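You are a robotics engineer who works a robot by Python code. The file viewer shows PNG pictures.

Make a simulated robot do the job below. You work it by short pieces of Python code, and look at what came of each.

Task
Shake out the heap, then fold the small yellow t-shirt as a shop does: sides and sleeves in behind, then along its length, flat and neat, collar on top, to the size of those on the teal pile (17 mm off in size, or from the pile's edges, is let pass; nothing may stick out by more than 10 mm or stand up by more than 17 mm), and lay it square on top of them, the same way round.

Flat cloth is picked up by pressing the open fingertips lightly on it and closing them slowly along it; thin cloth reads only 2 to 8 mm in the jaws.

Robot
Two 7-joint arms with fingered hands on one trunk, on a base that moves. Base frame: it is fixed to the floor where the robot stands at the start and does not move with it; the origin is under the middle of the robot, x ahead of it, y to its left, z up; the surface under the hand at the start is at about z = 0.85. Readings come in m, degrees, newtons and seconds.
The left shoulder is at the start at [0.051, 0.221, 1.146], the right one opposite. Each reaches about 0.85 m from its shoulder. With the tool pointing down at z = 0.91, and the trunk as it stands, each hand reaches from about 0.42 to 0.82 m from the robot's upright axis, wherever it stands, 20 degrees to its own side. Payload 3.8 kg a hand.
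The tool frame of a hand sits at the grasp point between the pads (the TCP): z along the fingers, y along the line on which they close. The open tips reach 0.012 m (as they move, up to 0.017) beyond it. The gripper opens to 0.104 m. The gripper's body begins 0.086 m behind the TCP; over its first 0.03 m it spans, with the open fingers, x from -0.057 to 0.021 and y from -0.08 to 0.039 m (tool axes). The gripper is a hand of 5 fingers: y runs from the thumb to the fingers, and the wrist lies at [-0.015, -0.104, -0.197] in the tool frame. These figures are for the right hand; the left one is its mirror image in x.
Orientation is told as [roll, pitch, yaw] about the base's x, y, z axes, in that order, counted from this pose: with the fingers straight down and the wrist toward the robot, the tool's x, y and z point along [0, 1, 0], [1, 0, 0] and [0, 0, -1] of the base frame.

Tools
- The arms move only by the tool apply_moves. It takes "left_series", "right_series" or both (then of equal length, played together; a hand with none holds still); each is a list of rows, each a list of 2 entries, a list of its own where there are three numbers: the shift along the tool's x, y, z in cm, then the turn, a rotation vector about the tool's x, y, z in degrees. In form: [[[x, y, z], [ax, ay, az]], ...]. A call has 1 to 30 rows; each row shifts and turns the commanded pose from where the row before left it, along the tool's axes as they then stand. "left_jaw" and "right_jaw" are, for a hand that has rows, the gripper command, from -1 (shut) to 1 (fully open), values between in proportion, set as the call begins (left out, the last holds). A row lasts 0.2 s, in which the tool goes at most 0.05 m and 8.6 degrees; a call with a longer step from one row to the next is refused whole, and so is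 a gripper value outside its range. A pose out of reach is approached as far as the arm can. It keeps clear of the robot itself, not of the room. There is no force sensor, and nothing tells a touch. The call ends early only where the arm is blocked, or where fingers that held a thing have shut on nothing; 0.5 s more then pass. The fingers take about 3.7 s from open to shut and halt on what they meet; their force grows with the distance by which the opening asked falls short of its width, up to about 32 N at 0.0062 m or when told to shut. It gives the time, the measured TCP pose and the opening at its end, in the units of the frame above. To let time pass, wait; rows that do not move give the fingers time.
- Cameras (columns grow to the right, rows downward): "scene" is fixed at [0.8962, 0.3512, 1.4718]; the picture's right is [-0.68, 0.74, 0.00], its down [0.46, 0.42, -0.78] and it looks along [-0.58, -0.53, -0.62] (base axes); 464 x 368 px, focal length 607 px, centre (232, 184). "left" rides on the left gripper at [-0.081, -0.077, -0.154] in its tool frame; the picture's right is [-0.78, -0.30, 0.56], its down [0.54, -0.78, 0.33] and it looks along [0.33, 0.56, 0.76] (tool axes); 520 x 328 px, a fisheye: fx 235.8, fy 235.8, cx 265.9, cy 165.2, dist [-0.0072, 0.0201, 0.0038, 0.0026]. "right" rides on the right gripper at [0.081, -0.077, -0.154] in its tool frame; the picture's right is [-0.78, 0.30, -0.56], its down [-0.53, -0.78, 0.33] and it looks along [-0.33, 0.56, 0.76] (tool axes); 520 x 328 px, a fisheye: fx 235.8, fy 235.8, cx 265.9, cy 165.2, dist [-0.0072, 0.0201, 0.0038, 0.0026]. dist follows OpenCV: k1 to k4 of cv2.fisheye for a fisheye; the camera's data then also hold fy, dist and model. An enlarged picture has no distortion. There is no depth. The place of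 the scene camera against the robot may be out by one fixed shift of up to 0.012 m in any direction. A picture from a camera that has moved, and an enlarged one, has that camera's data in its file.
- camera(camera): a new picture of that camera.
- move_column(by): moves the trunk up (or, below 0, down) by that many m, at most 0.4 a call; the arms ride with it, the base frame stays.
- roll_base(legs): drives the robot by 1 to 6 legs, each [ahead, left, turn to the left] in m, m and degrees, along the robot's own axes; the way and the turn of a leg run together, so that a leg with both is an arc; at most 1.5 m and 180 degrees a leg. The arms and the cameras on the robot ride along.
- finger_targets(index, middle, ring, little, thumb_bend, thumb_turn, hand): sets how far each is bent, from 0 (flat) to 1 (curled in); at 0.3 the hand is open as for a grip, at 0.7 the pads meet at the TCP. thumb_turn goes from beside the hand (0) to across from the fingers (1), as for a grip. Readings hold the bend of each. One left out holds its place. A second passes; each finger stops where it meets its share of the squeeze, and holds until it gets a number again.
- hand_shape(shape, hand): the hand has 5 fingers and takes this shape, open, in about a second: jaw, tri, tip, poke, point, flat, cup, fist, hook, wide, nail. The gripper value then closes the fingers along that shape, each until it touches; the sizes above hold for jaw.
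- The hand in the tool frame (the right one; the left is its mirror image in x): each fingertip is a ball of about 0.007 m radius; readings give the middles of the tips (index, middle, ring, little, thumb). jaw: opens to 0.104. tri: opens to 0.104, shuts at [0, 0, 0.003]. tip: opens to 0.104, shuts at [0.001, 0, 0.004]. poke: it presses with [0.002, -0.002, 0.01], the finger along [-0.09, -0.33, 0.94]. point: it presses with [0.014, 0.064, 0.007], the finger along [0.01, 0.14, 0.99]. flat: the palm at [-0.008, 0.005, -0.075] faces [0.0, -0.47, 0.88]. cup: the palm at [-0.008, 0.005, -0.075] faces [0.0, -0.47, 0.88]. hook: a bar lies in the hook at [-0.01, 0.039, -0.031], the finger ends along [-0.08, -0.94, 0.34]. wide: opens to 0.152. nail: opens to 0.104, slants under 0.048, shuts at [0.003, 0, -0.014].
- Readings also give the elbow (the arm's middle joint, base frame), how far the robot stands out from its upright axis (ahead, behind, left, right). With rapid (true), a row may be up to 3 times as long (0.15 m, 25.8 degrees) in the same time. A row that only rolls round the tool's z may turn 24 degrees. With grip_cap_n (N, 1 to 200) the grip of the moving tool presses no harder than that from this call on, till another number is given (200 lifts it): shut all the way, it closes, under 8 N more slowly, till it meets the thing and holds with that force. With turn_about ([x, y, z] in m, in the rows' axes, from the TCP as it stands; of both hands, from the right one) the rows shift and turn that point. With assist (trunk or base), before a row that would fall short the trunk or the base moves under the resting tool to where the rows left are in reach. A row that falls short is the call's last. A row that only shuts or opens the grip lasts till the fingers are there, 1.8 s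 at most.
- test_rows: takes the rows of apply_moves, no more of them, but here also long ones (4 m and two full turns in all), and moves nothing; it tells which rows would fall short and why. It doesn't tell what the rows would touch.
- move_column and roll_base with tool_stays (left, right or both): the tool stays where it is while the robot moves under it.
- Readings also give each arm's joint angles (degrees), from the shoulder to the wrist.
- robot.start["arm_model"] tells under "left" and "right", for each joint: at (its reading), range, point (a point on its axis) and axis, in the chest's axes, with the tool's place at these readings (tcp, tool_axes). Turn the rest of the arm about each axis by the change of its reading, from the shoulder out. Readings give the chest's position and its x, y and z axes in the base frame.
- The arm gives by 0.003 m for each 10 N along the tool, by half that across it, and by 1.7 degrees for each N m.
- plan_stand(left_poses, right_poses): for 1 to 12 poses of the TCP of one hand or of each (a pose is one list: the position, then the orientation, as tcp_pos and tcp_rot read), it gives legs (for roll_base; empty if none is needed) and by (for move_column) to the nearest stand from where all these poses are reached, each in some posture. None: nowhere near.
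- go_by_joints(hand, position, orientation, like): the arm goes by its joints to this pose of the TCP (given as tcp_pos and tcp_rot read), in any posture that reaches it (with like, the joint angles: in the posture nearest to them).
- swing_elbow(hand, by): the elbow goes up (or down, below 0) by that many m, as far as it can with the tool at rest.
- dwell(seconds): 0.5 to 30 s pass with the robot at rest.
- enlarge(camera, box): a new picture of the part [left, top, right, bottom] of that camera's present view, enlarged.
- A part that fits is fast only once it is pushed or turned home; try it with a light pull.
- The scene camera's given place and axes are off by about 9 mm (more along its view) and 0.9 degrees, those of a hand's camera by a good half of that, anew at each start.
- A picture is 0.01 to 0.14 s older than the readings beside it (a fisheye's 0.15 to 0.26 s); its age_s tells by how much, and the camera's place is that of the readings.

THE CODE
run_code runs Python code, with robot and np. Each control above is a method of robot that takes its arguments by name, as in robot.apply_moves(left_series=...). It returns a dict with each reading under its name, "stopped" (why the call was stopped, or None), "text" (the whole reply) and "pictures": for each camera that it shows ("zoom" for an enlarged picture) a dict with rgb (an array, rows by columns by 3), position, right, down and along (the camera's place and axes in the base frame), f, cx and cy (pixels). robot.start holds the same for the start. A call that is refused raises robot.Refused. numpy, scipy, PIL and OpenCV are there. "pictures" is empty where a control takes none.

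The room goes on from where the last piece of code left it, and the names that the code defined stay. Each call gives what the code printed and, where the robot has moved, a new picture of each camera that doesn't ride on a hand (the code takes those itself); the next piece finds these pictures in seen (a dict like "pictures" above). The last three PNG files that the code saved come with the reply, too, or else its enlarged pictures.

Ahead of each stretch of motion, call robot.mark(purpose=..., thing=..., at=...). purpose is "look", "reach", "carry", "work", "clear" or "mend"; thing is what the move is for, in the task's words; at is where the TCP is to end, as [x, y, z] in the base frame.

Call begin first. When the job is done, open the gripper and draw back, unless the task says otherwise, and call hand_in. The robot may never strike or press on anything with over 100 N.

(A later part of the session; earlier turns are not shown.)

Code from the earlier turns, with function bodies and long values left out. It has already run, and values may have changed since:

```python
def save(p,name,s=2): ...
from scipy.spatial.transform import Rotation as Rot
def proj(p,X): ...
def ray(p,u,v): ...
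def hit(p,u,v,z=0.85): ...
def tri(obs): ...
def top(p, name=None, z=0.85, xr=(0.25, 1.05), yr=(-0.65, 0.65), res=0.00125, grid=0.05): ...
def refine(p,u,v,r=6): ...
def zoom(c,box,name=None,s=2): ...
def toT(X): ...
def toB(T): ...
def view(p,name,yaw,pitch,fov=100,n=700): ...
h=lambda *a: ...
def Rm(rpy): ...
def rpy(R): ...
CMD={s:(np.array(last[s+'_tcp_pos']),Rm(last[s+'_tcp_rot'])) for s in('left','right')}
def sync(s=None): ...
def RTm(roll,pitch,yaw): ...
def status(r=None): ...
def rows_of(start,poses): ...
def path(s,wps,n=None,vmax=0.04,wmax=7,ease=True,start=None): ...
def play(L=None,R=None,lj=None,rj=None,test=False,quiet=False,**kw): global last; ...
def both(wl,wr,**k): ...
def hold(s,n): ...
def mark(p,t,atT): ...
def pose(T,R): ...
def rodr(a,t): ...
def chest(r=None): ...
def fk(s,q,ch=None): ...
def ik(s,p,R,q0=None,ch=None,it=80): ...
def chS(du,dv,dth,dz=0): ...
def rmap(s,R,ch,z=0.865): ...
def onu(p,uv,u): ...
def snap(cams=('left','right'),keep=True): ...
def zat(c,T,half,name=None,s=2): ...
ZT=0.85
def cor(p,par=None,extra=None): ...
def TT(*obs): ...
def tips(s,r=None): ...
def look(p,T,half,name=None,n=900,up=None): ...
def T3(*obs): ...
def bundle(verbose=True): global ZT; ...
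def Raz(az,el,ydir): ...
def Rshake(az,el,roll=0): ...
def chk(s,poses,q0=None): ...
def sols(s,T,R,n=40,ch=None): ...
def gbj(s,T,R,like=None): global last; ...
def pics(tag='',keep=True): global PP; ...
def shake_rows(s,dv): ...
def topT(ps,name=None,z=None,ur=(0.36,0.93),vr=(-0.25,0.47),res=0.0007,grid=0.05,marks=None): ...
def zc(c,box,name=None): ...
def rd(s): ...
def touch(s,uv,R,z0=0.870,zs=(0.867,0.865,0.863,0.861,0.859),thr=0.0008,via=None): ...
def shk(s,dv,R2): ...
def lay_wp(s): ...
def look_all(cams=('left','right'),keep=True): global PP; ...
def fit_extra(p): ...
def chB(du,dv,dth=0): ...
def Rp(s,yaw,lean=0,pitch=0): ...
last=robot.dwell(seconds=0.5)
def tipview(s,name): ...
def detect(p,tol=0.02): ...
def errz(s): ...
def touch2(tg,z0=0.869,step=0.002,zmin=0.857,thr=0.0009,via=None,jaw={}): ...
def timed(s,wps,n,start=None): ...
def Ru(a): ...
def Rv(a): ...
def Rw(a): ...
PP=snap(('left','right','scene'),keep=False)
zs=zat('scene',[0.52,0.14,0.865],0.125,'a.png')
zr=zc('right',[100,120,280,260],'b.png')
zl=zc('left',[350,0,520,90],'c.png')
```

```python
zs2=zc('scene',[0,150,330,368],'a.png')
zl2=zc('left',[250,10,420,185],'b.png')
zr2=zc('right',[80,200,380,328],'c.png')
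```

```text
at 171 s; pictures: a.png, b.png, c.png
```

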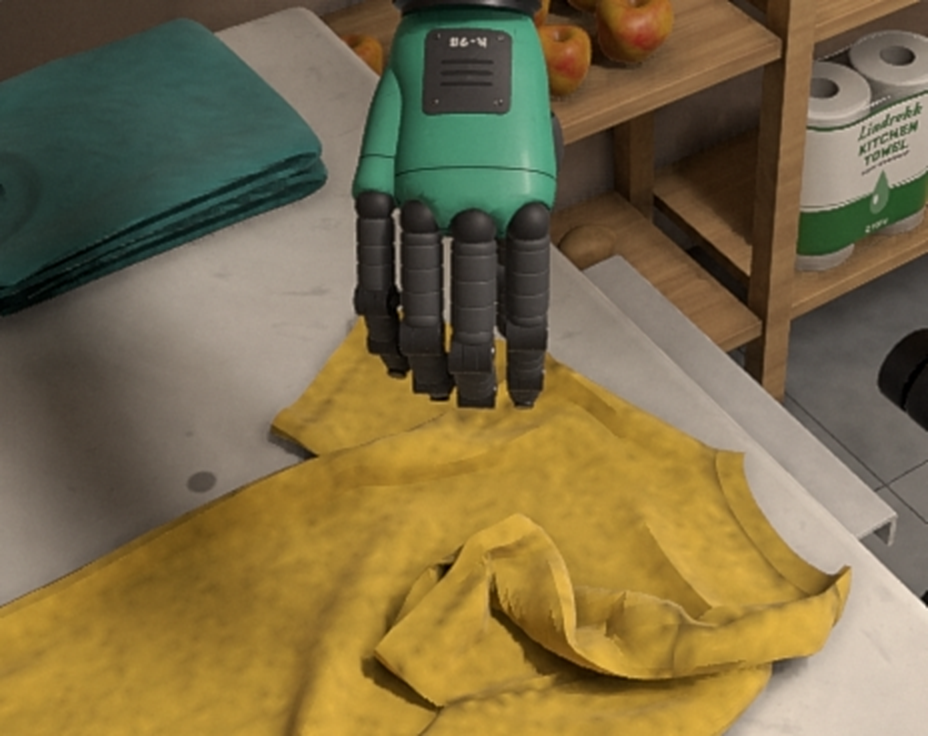

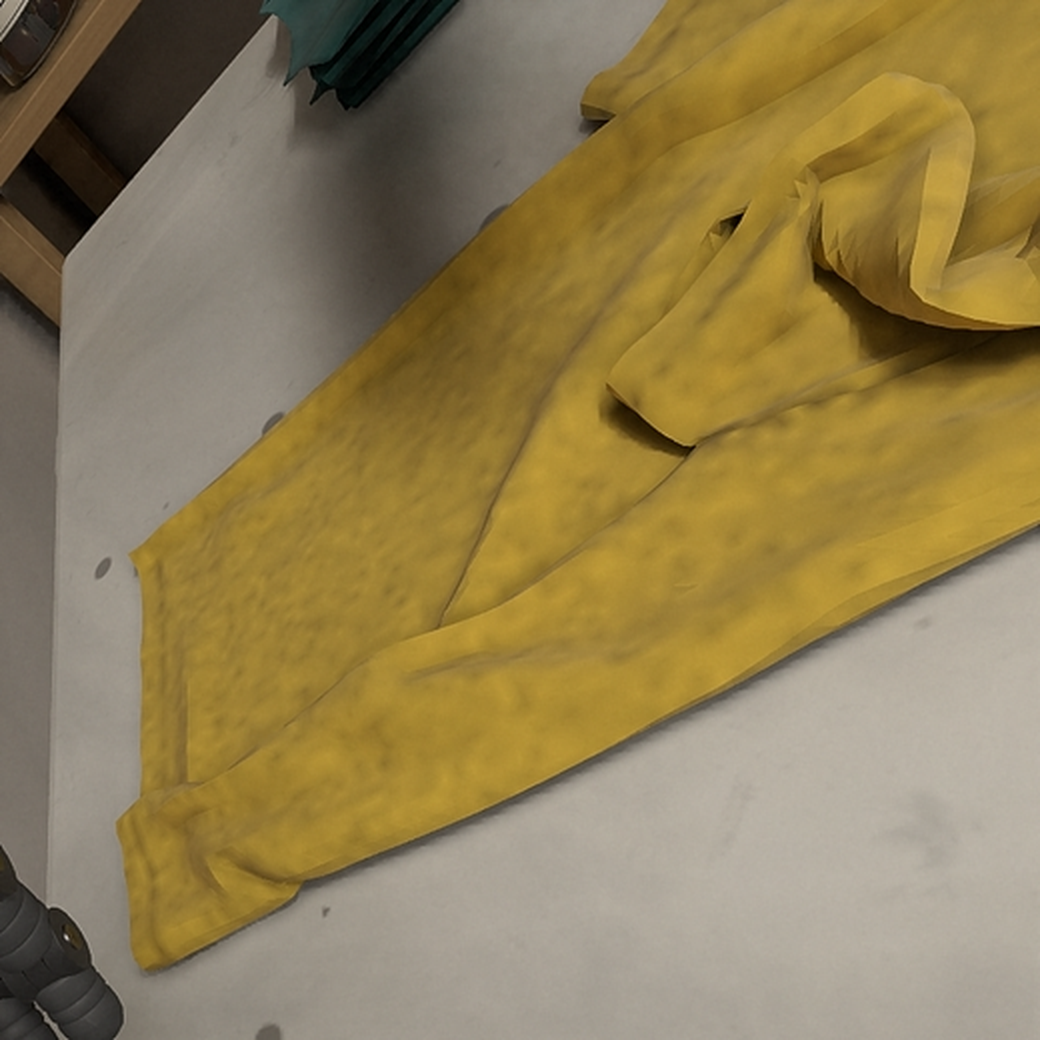

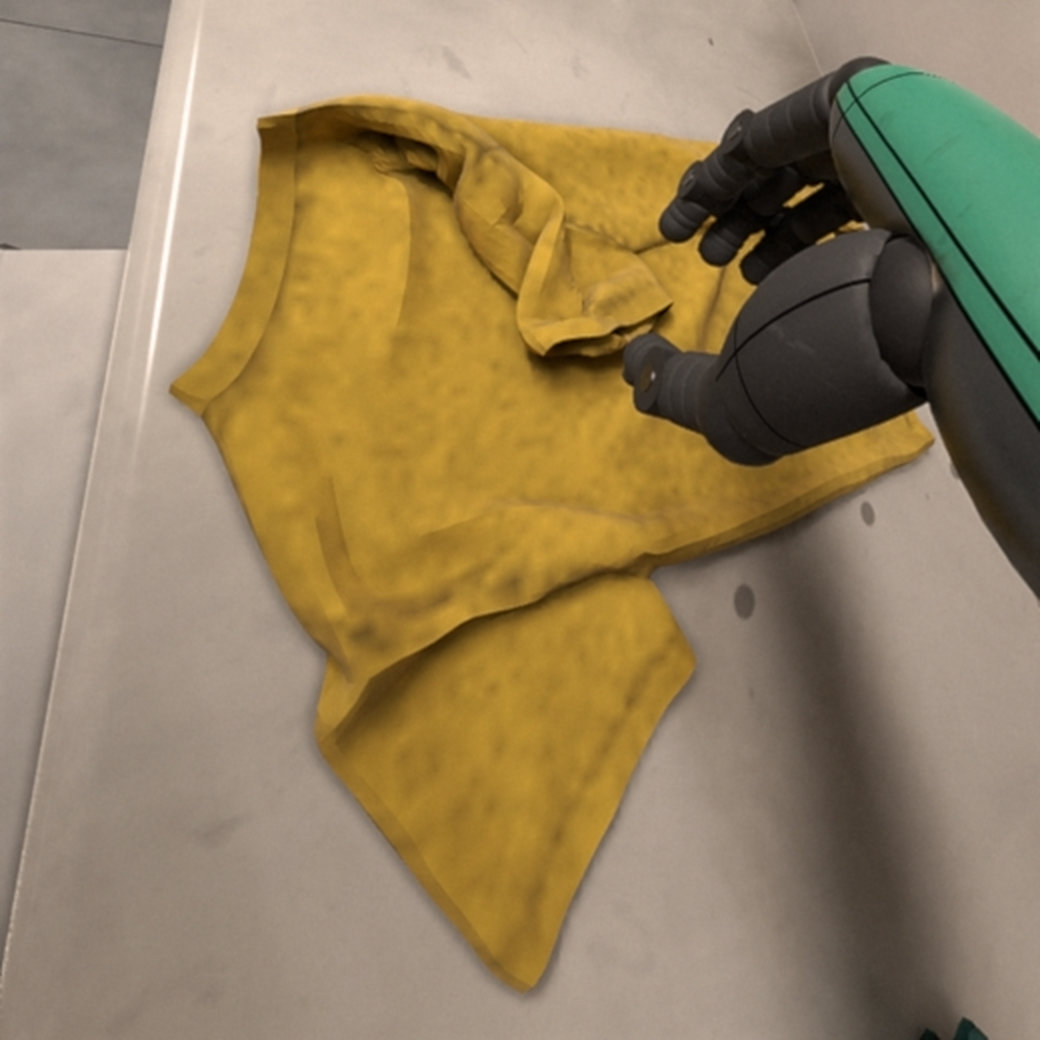

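```python
topT([zr2],'a.png',z=0.859,ur=(0.38,0.90),vr=(-0.16,0.28),res=0.0005,grid=0.02)
topT([zl2,zl,PP['left']],'b.png',z=0.859,ur=(0.38,0.90),vr=(-0.16,0.28),res=0.0005,grid=0.02);
for nm,p,u,v in [('B r',zr2,744,601),('C r',zr2,867,514),('J?',zr2,0,0),('D l',zl2,102,568),('C l',zl2,276,418),('B l',zl2,497,214),('B s',zs2,201,482)]:
    print(nm,np.round(toT(hit(cor(p),*h(u,v),ZT)),4))
print('hem R',TT((zr2,934,440),(zl2,130,553)))
print('cuffB under',TT((zr2,696,665),(zl2,582,102),(zs2,272,428)))
print('collar R',TT((zr2,170,390),(zs2,743,453),(zl,712,504)))
print('shB',TT((zr2,317,735),(zl,362,538)))
```

```text
B r [ 0.6324 -0.0645  0.8531]
C r [ 0.7457 -0.0639  0.8531]
J? [0.3653 0.24   0.8531]
D l [ 0.8725 -0.0646  0.8531]
C l [ 0.7533 -0.0621  0.8531]
B l [ 0.6401 -0.0677  0.8531]
B s [ 0.6387 -0.0583  0.8531]
hem R (array([ 0.8455, -0.0475,  0.8577]), [0.0011, 0.0011])
cuffB under (array([ 0.5966, -0.0721,  0.8574]), [0.0027, 0.0053, 0.0041])
collar R (array([0.4206, 0.0838, 0.8597]), [0.0037, 0.0005, 0.0035])
shB (array([ 0.4612, -0.0272,  0.87  ]), [0.0093, 0.0093])
at 171 s; pictures: a.png, b.png
```

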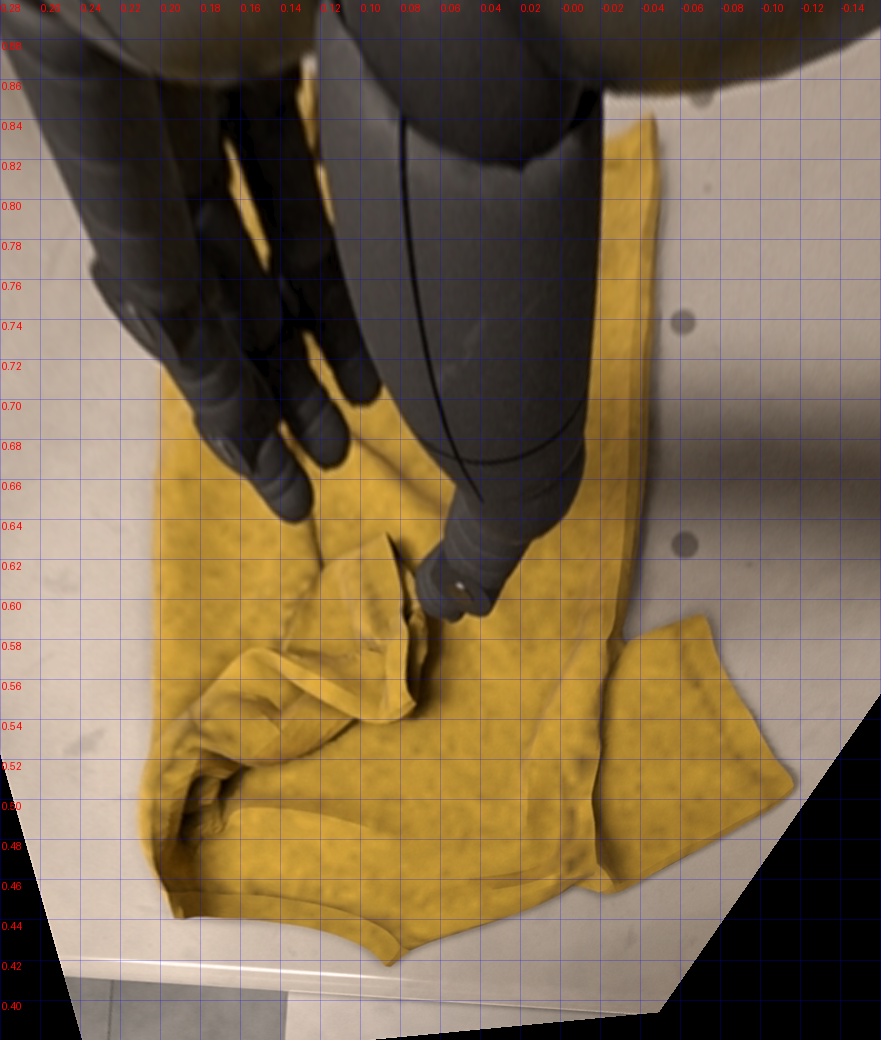

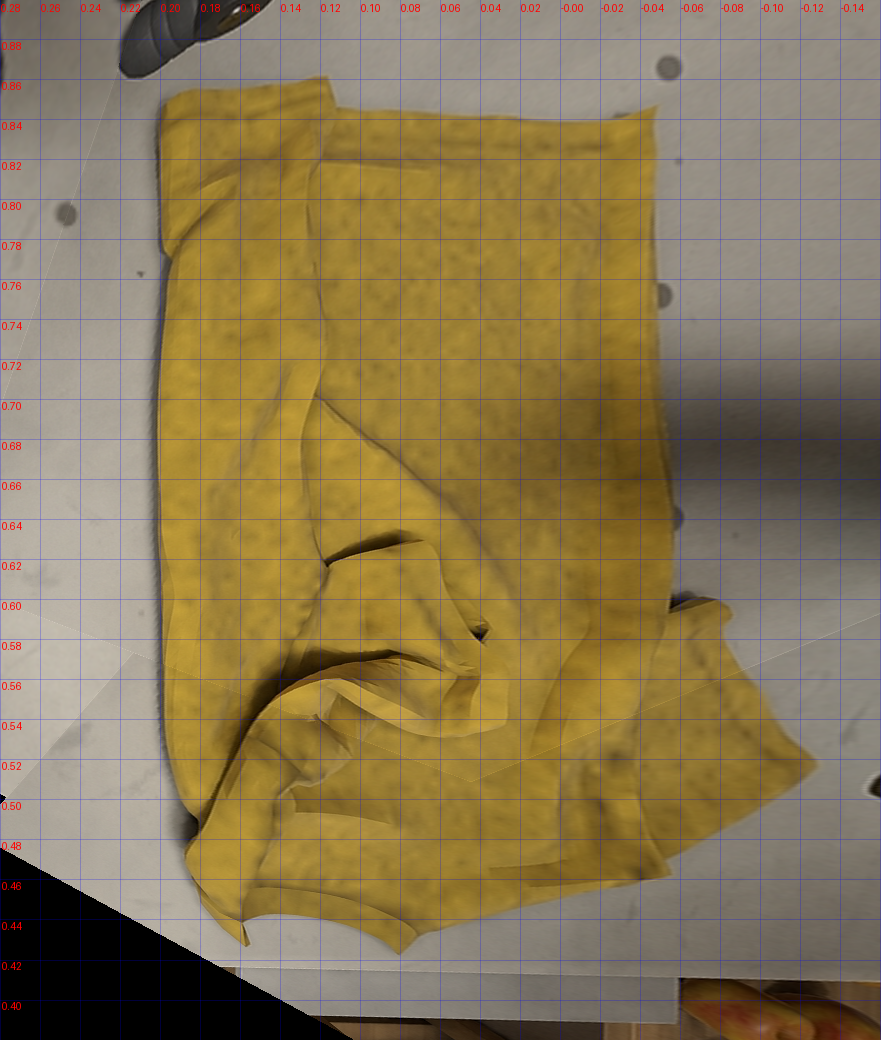

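```python
sync()
R0=Rp('right',30,14,9)
S0=[0.556,0.146,0.879]
R1=Rp('right',35,10,0)
P=path('right',[([0.556,0.146,0.905],R0),(S0,R0),([0.53,0.17,0.91],R0),([0.49,0.185,0.90],R1),([0.465,0.175,0.88],R1),([0.44,0.17,0.878],R1)])
play(R=P,test=True)
mark('mend','left sleeve of the yellow t-shirt (unroll its shoulder)',S0)
play(R=path('right',[([0.553,0.135,0.925],R0),([0.556,0.146,0.906],R0)]))
print(np.round(tips('right'),4))
zs=zat('scene',[0.54,0.14,0.88],0.09,'a.png')
zr=zat('right',[0.55,0.14,0.885],0.075,'b.png')
zl=zc('left',[370,0,490,90],'c.png')
```

```text
every row is in reach
right fingertips at the last pose, as now bent (base frame): [[0.477, 0.105, 0.868], [0.488, 0.095, 0.875], [0.499, 0.086, 0.886], [0.508, 0.083, 0.903], [0.447, 0.07, 0.879]]
left T [0.741  0.3207 0.9911] rotT [ 10.   -7.9 -75.1] err [ 0.  -0.1  0.1] w 0.0295 q [80.7, 36.4, -50.0, 60.2, 96.3, -75.9, -62.3] elb [0.37 0.5  1.09]
right T [0.5553 0.147  0.9057] rotT [-14.    9.1  29.9] err [-0.7  1.  -0.3] w 0.0319 q [94.0, 22.1, -90.8, 105.9, 55.6, -81.9, 50.7] elb [ 0.41 -0.18  1.12]
t 173.0 stopped None
[[0.5857 0.0565 0.8909]
 [0.5979 0.0472 0.8978]
 [0.6089 0.0373 0.9082]
 [0.6205 0.0362 0.9234]
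 [0.5548 0.0284 0.9115]]
at 173 s; pictures: scene, a.png, b.png, c.png
```

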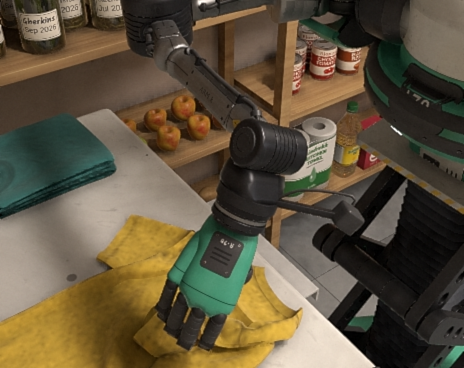

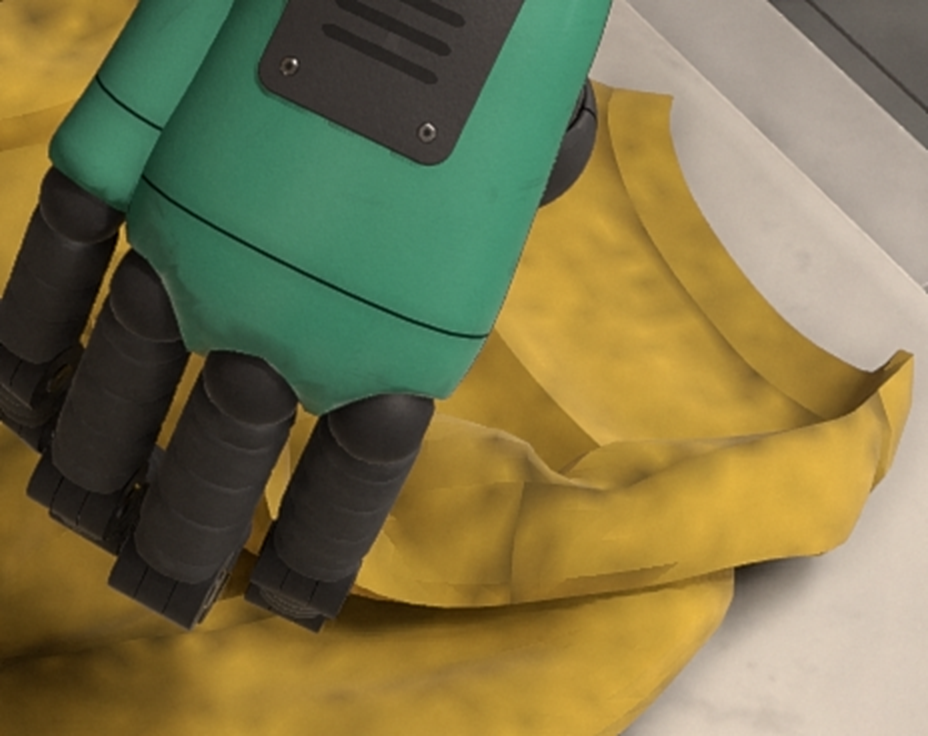

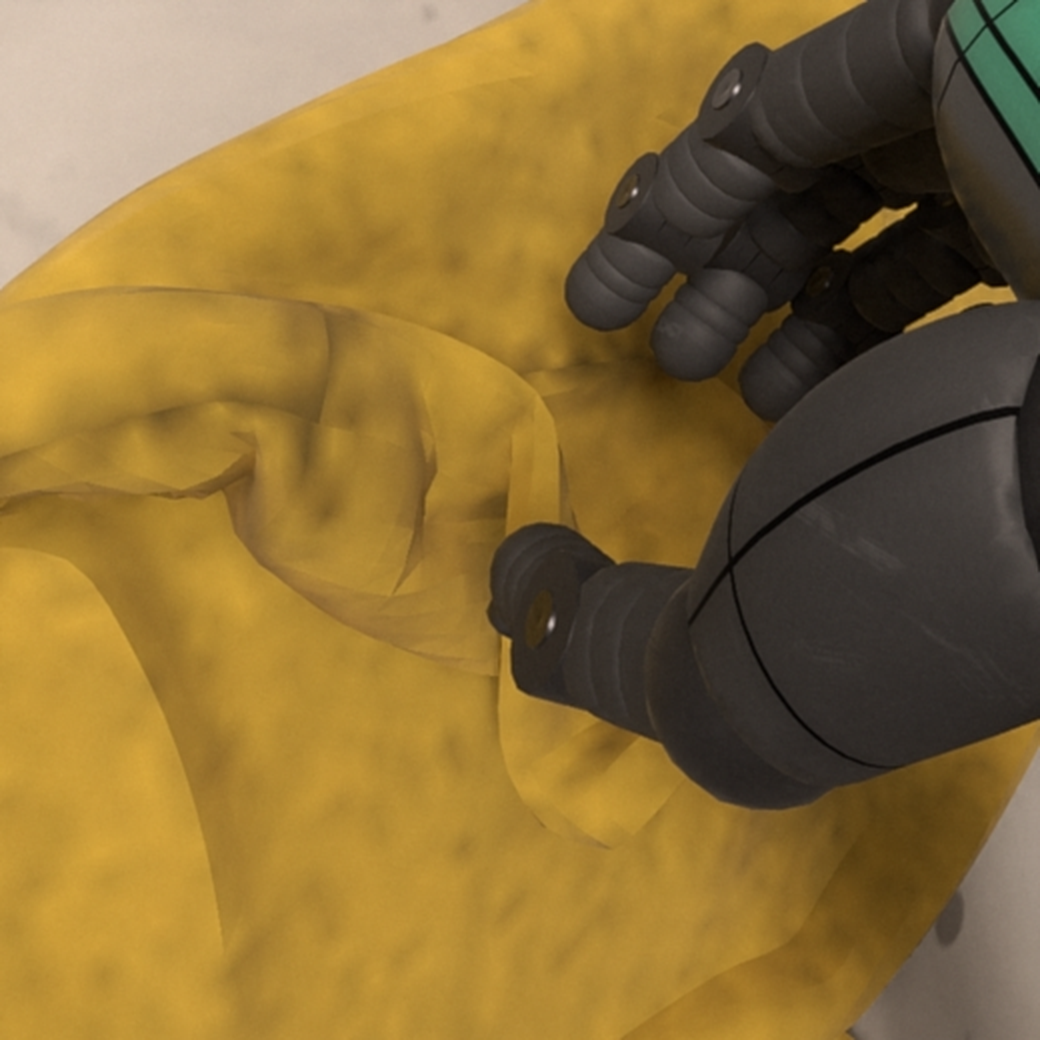

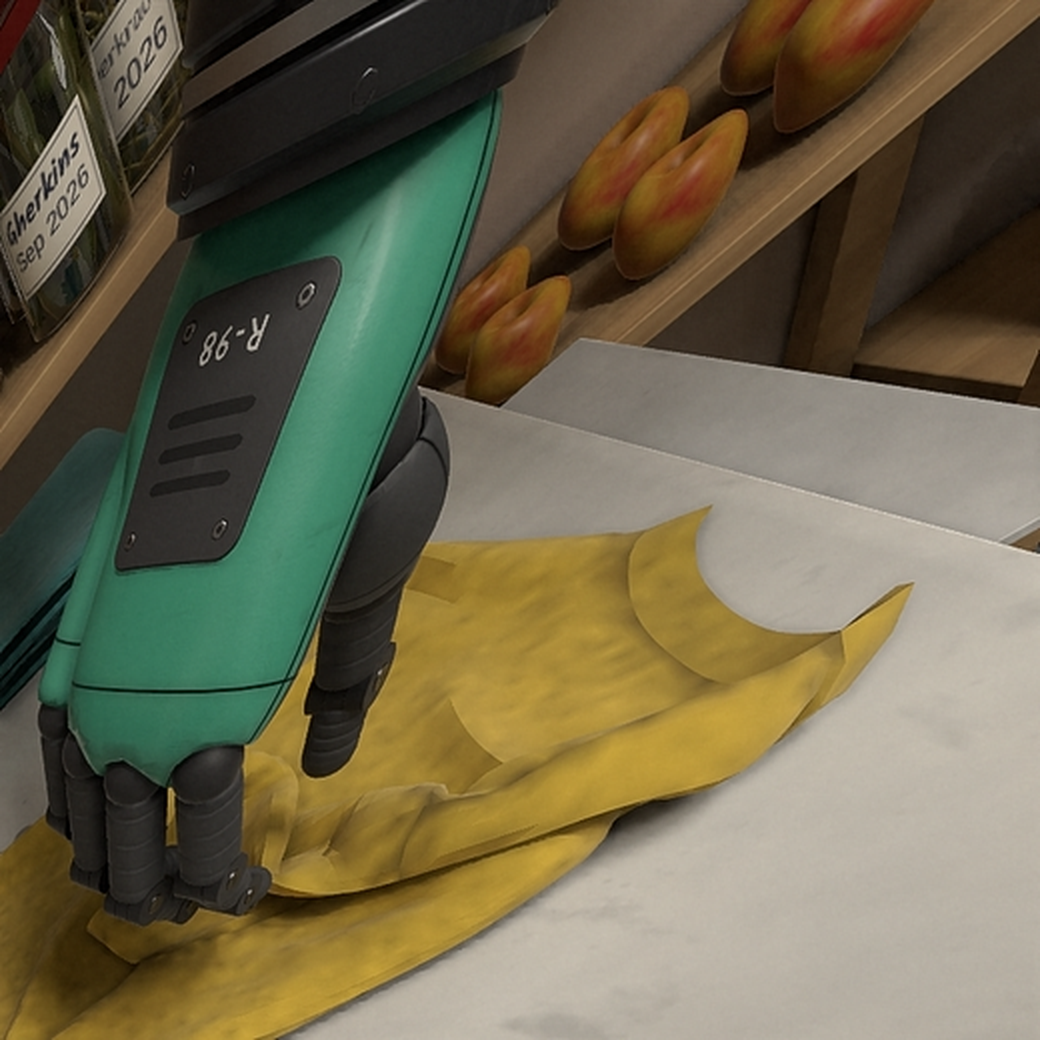

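```python
print(np.round(toT(tips('right')),4))
print('idx',TT((zr,603,293),(zl,255,882)))
print('thumb',TT((zr,535,570),(zl,325,752)))
print('S out',TT((zr,328,310),(zs,512,590),(zl,405,862)))
print('S in',TT((zr,320,418),(zs,524,485),(zl,430,812)))
print('bend',TT((zr,535,395),(zl,275,875)))
print('lump',TT((zr,395,593),(zl,362,800)))
```

```text
[[0.5653 0.1632 0.8909]
 [0.579  0.1564 0.8978]
 [0.5916 0.1486 0.9082]
 [0.6033 0.1497 0.9234]
 [0.5401 0.13   0.9115]]
idx (array([0.5702, 0.1608, 0.8999]), [0.0024, 0.0024])
thumb (array([0.5363, 0.1343, 0.9085]), [0.0039, 0.0039])
S out (array([0.5348, 0.1767, 0.8825]), [0.0019, 0.0016, 0.0031])
S in (array([0.5236, 0.1655, 0.889 ]), [0.0015, 0.0008, 0.0016])
bend (array([0.5618, 0.1463, 0.8838]), [0.0024, 0.0024])
lump (array([0.5289, 0.1299, 0.8769]), [0.0023, 0.0023])
at 173 s; pictures: none, as the robot has not moved
```

```python
R0=Rp('right',33,10,1)
play(R=path('right',[([0.555,0.149,0.893],R0),([0.555,0.149,0.882],R0)],vmax=0.015),quiet=True); print(rd('right'))
play(R=hold('right',1),rj=-1,quiet=True); print(rd('right'))
R1=Rp('right',25,8,0)
play(R=path('right',[([0.545,0.15,0.90],R0),([0.515,0.152,0.915],R1)],vmax=0.015))
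zs=zat('scene',[0.54,0.14,0.88],0.13,'a.png')
zr=zat('right',[0.52,0.15,0.885],0.11,'b.png')
zl=zc('left',[350,0,520,100],'c.png')
```

```text
z 0.8820 err [-0.7  0.8 -0.5] rot [  0.5 -26.3 -42.9] tipsz [ 4.5  3.5 -0.2  3. ] tipsy [ 22.9  24.2  22.9 -23.3]
z 0.8820 err [-0.7  1.  -0.2] rot [  0.5 -26.3 -42.9] tipsz [ 1.9  4.3  0.8 -3.6] tipsy [-3.1  0.7  0.1 11.1]
left T [0.741  0.3208 0.9909] rotT [ 10.   -7.9 -75.1] err [ 0.1  0.  -0.1] w 0.0295 q [80.8, 36.5, -50.0, 60.3, 96.3, -75.9, -62.2] elb [0.37 0.5  1.09]
right T [0.5147 0.1526 0.9155] rotT [-31.8  10.   66.6] err [-0.3  0.6  0.5] w 0.0 q [99.6, 26.4, -98.0, 122.2, 48.2, -72.5, 24.4] elb [ 0.41 -0.2   1.15]
t 179.2 stopped None
at 179 s; pictures: scene, a.png, b.png, c.png
```

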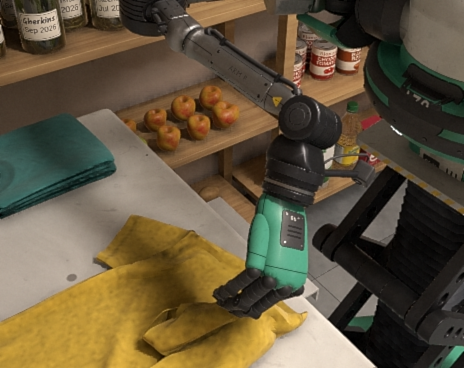

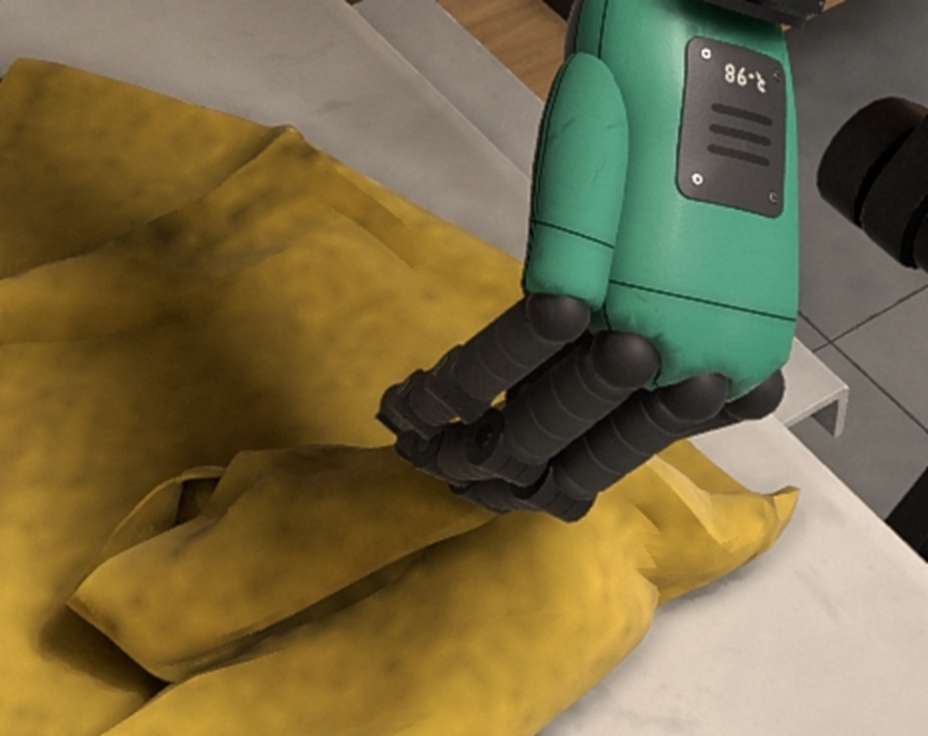

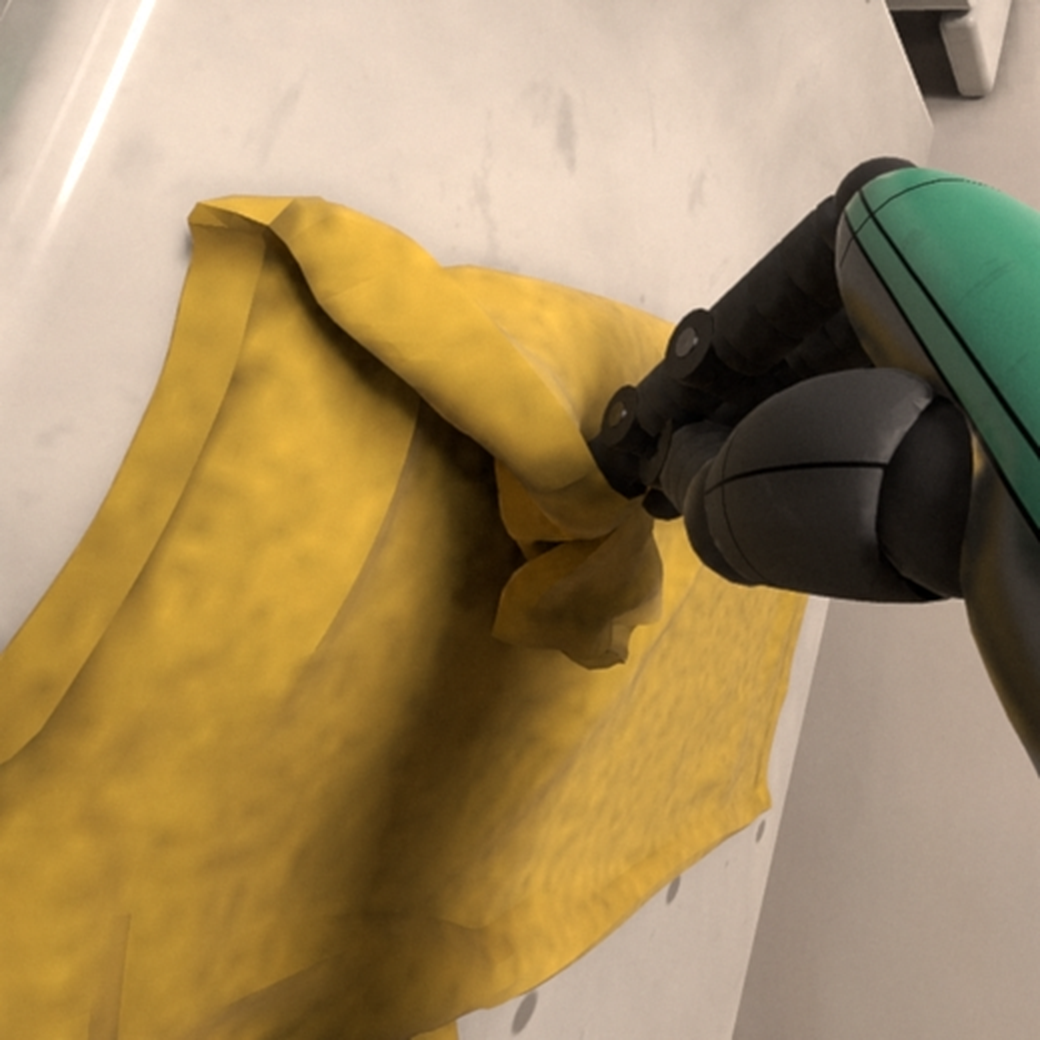

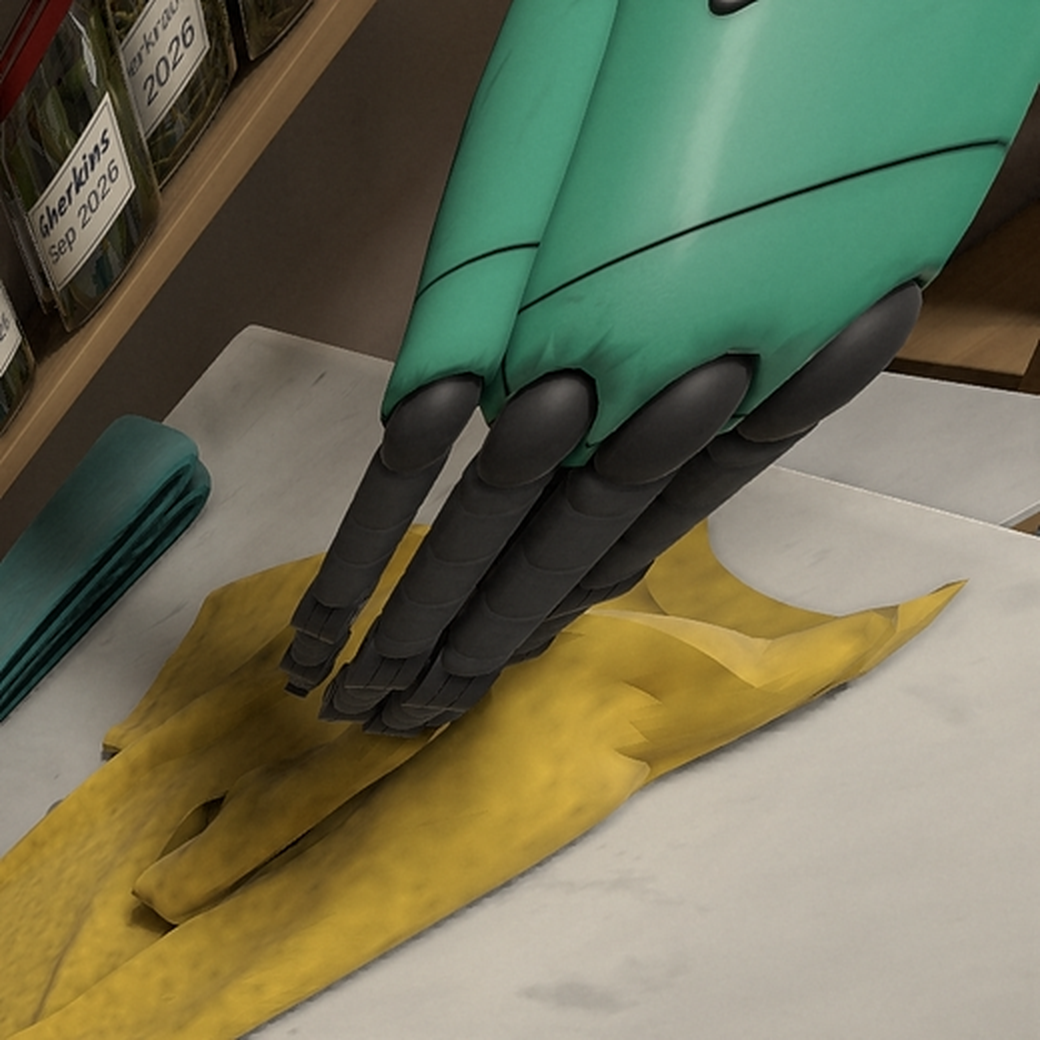

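```python
import types
used=set()
for k,f in list(globals().items()):
    if isinstance(f,types.FunctionType) and f.__globals__ is globals():
        def names(c):
            s=set(c.co_names)
            for x in c.co_consts:
                if isinstance(x,types.CodeType): s|=names(x)
            return s
        used|={n for n in names(f.__code__) if n in globals() and not callable(globals()[n]) and not isinstance(globals()[n],types.ModuleType)}
print(sorted(used))
R0=np.array([[0,1,0],[1,0,0],[0,0,-1.]])
for s in ('left','right'): print(s,np.degrees(Rot.from_matrix(Rm(last[s+'_tcp_rot']).T@CMD[s][1]).magnitude()))
print(np.degrees(Rot.from_matrix(Rp('left',-75,10,-8).T@CMD['left'][1]).magnitude()))
print(np.round(toT(tips('right')),4))
```

```text
['CAL', 'CMD', 'MM', 'PAR', 'PP', 'R0', 'RT', 'SP', 'SR', 'T', 'TIPOBS', 'U', 'V', 'W', 'ZPRI', 'ZSIG', 'ZT', 'hw', 'last', 'rng', 'robot', 'v0']
left 0.0
right 0.23873314348724178
0.14142134726242955
[[0.5083 0.1506 0.9121]
 [0.5279 0.1483 0.9188]
 [0.5382 0.1452 0.9295]
 [0.5455 0.1478 0.9479]
 [0.5195 0.1633 0.9178]]
at 179 s; pictures: none, as the robot has not moved
```

```python
Ra=Rp('right',42,15,0)
play(R=path('right',[([0.497,0.20,0.935],Ra)],vmax=0.015))
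zs=zat('scene',[0.52,0.16,0.88],0.13,'a.png')
zr=zat('right',[0.50,0.18,0.885],0.12,'b.png')
zl=zc('left',[350,0,520,120],'c.png')
```

```text
left T [0.741  0.3208 0.9909] rotT [ 10.   -7.9 -75.1] err [ 0.1  0.  -0.1] w 0.0295 q [80.6, 36.4, -50.1, 60.2, 96.3, -75.8, -62.3] elb [0.37 0.5  1.09]
right T [0.4965 0.2001 0.935 ] rotT [-15.1   0.   42. ] err [-0.5  0.1  0. ] w 0.0 q [94.5, 19.6, -89.9, 118.5, 47.8, -81.5, 54.5] elb [ 0.41 -0.17  1.13]
t 181.1 stopped None
at 181 s; pictures: scene, a.png, b.png, c.png
```

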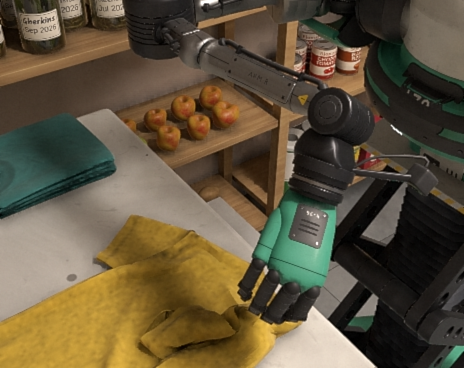

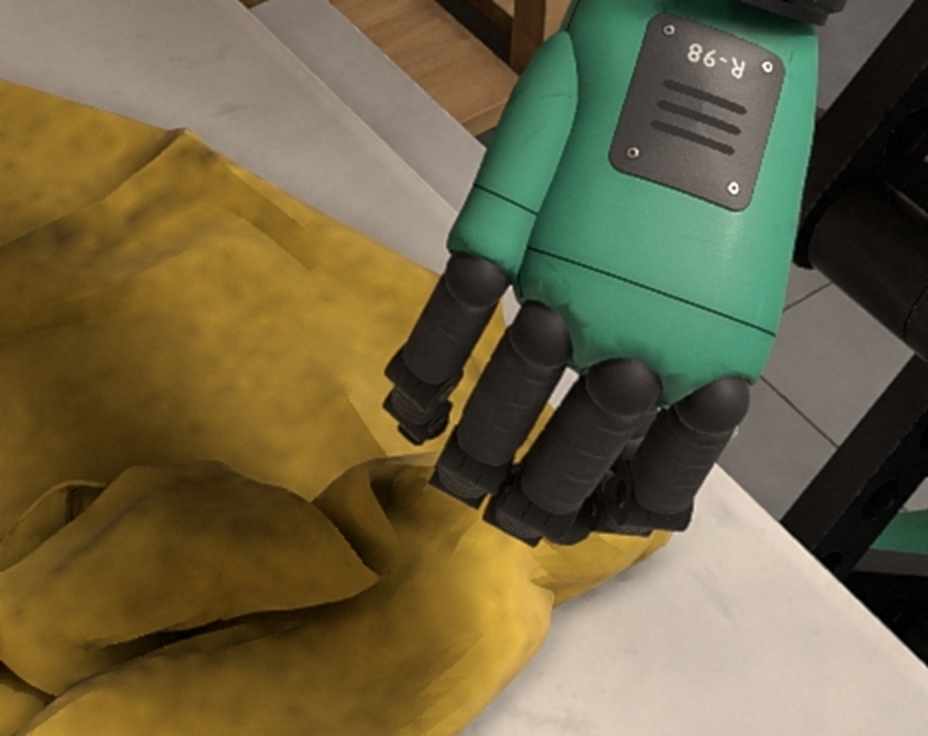

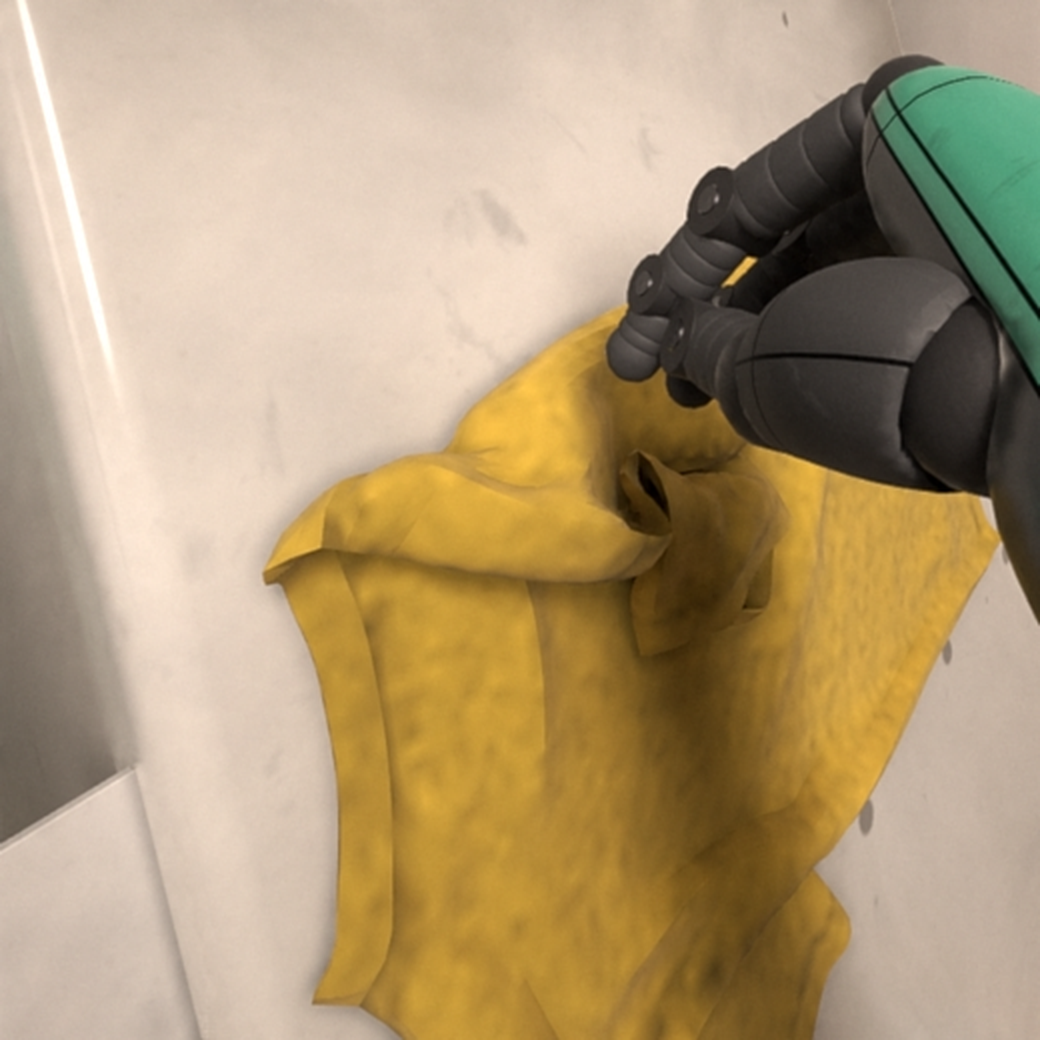

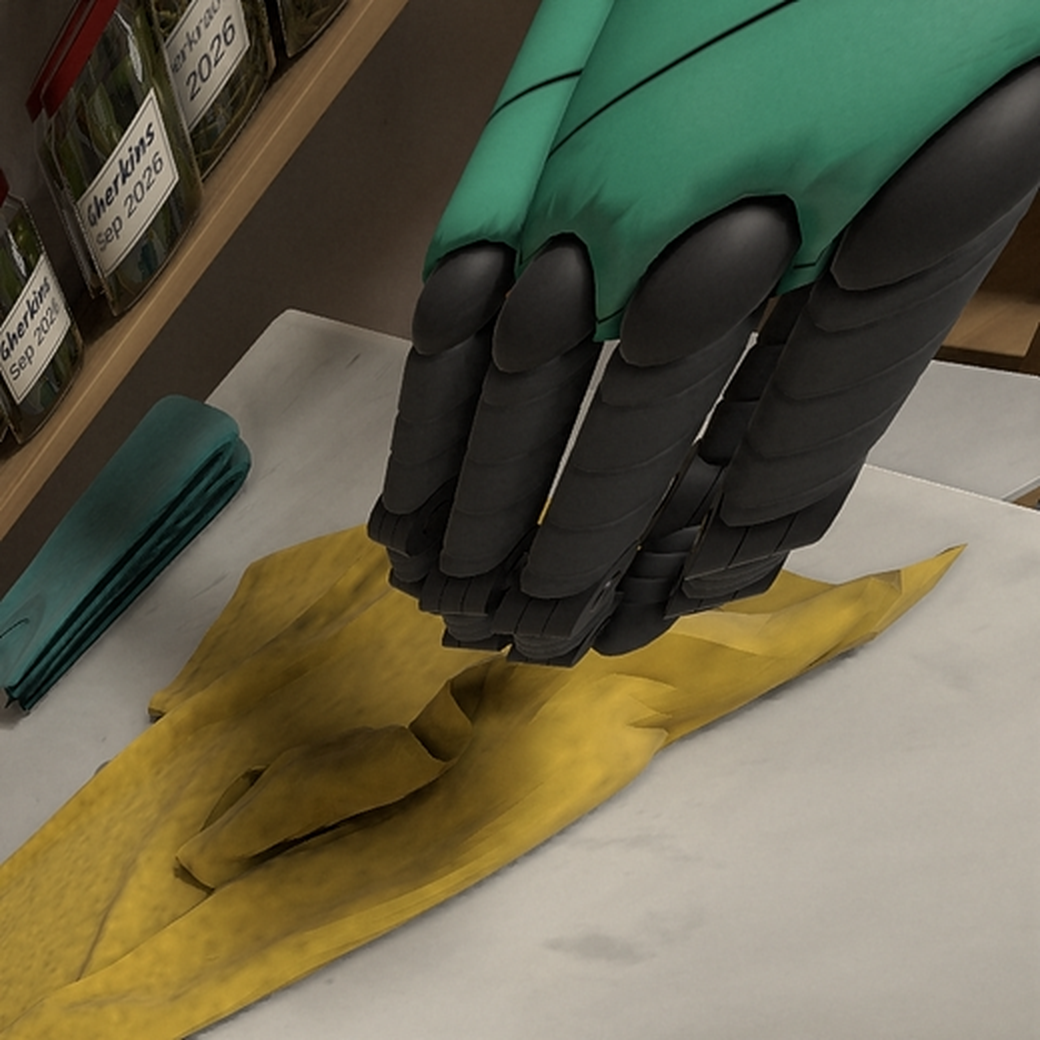

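```python
zs=zc('scene',[130,285,270,368],'a.png')
zr=zat('right',[0.55,0.125,0.875],0.06,'b.png')
zl=zc('left',[362,10,442,80],'c.png')
```

```text
at 181 s; pictures: a.png, b.png, c.png
```

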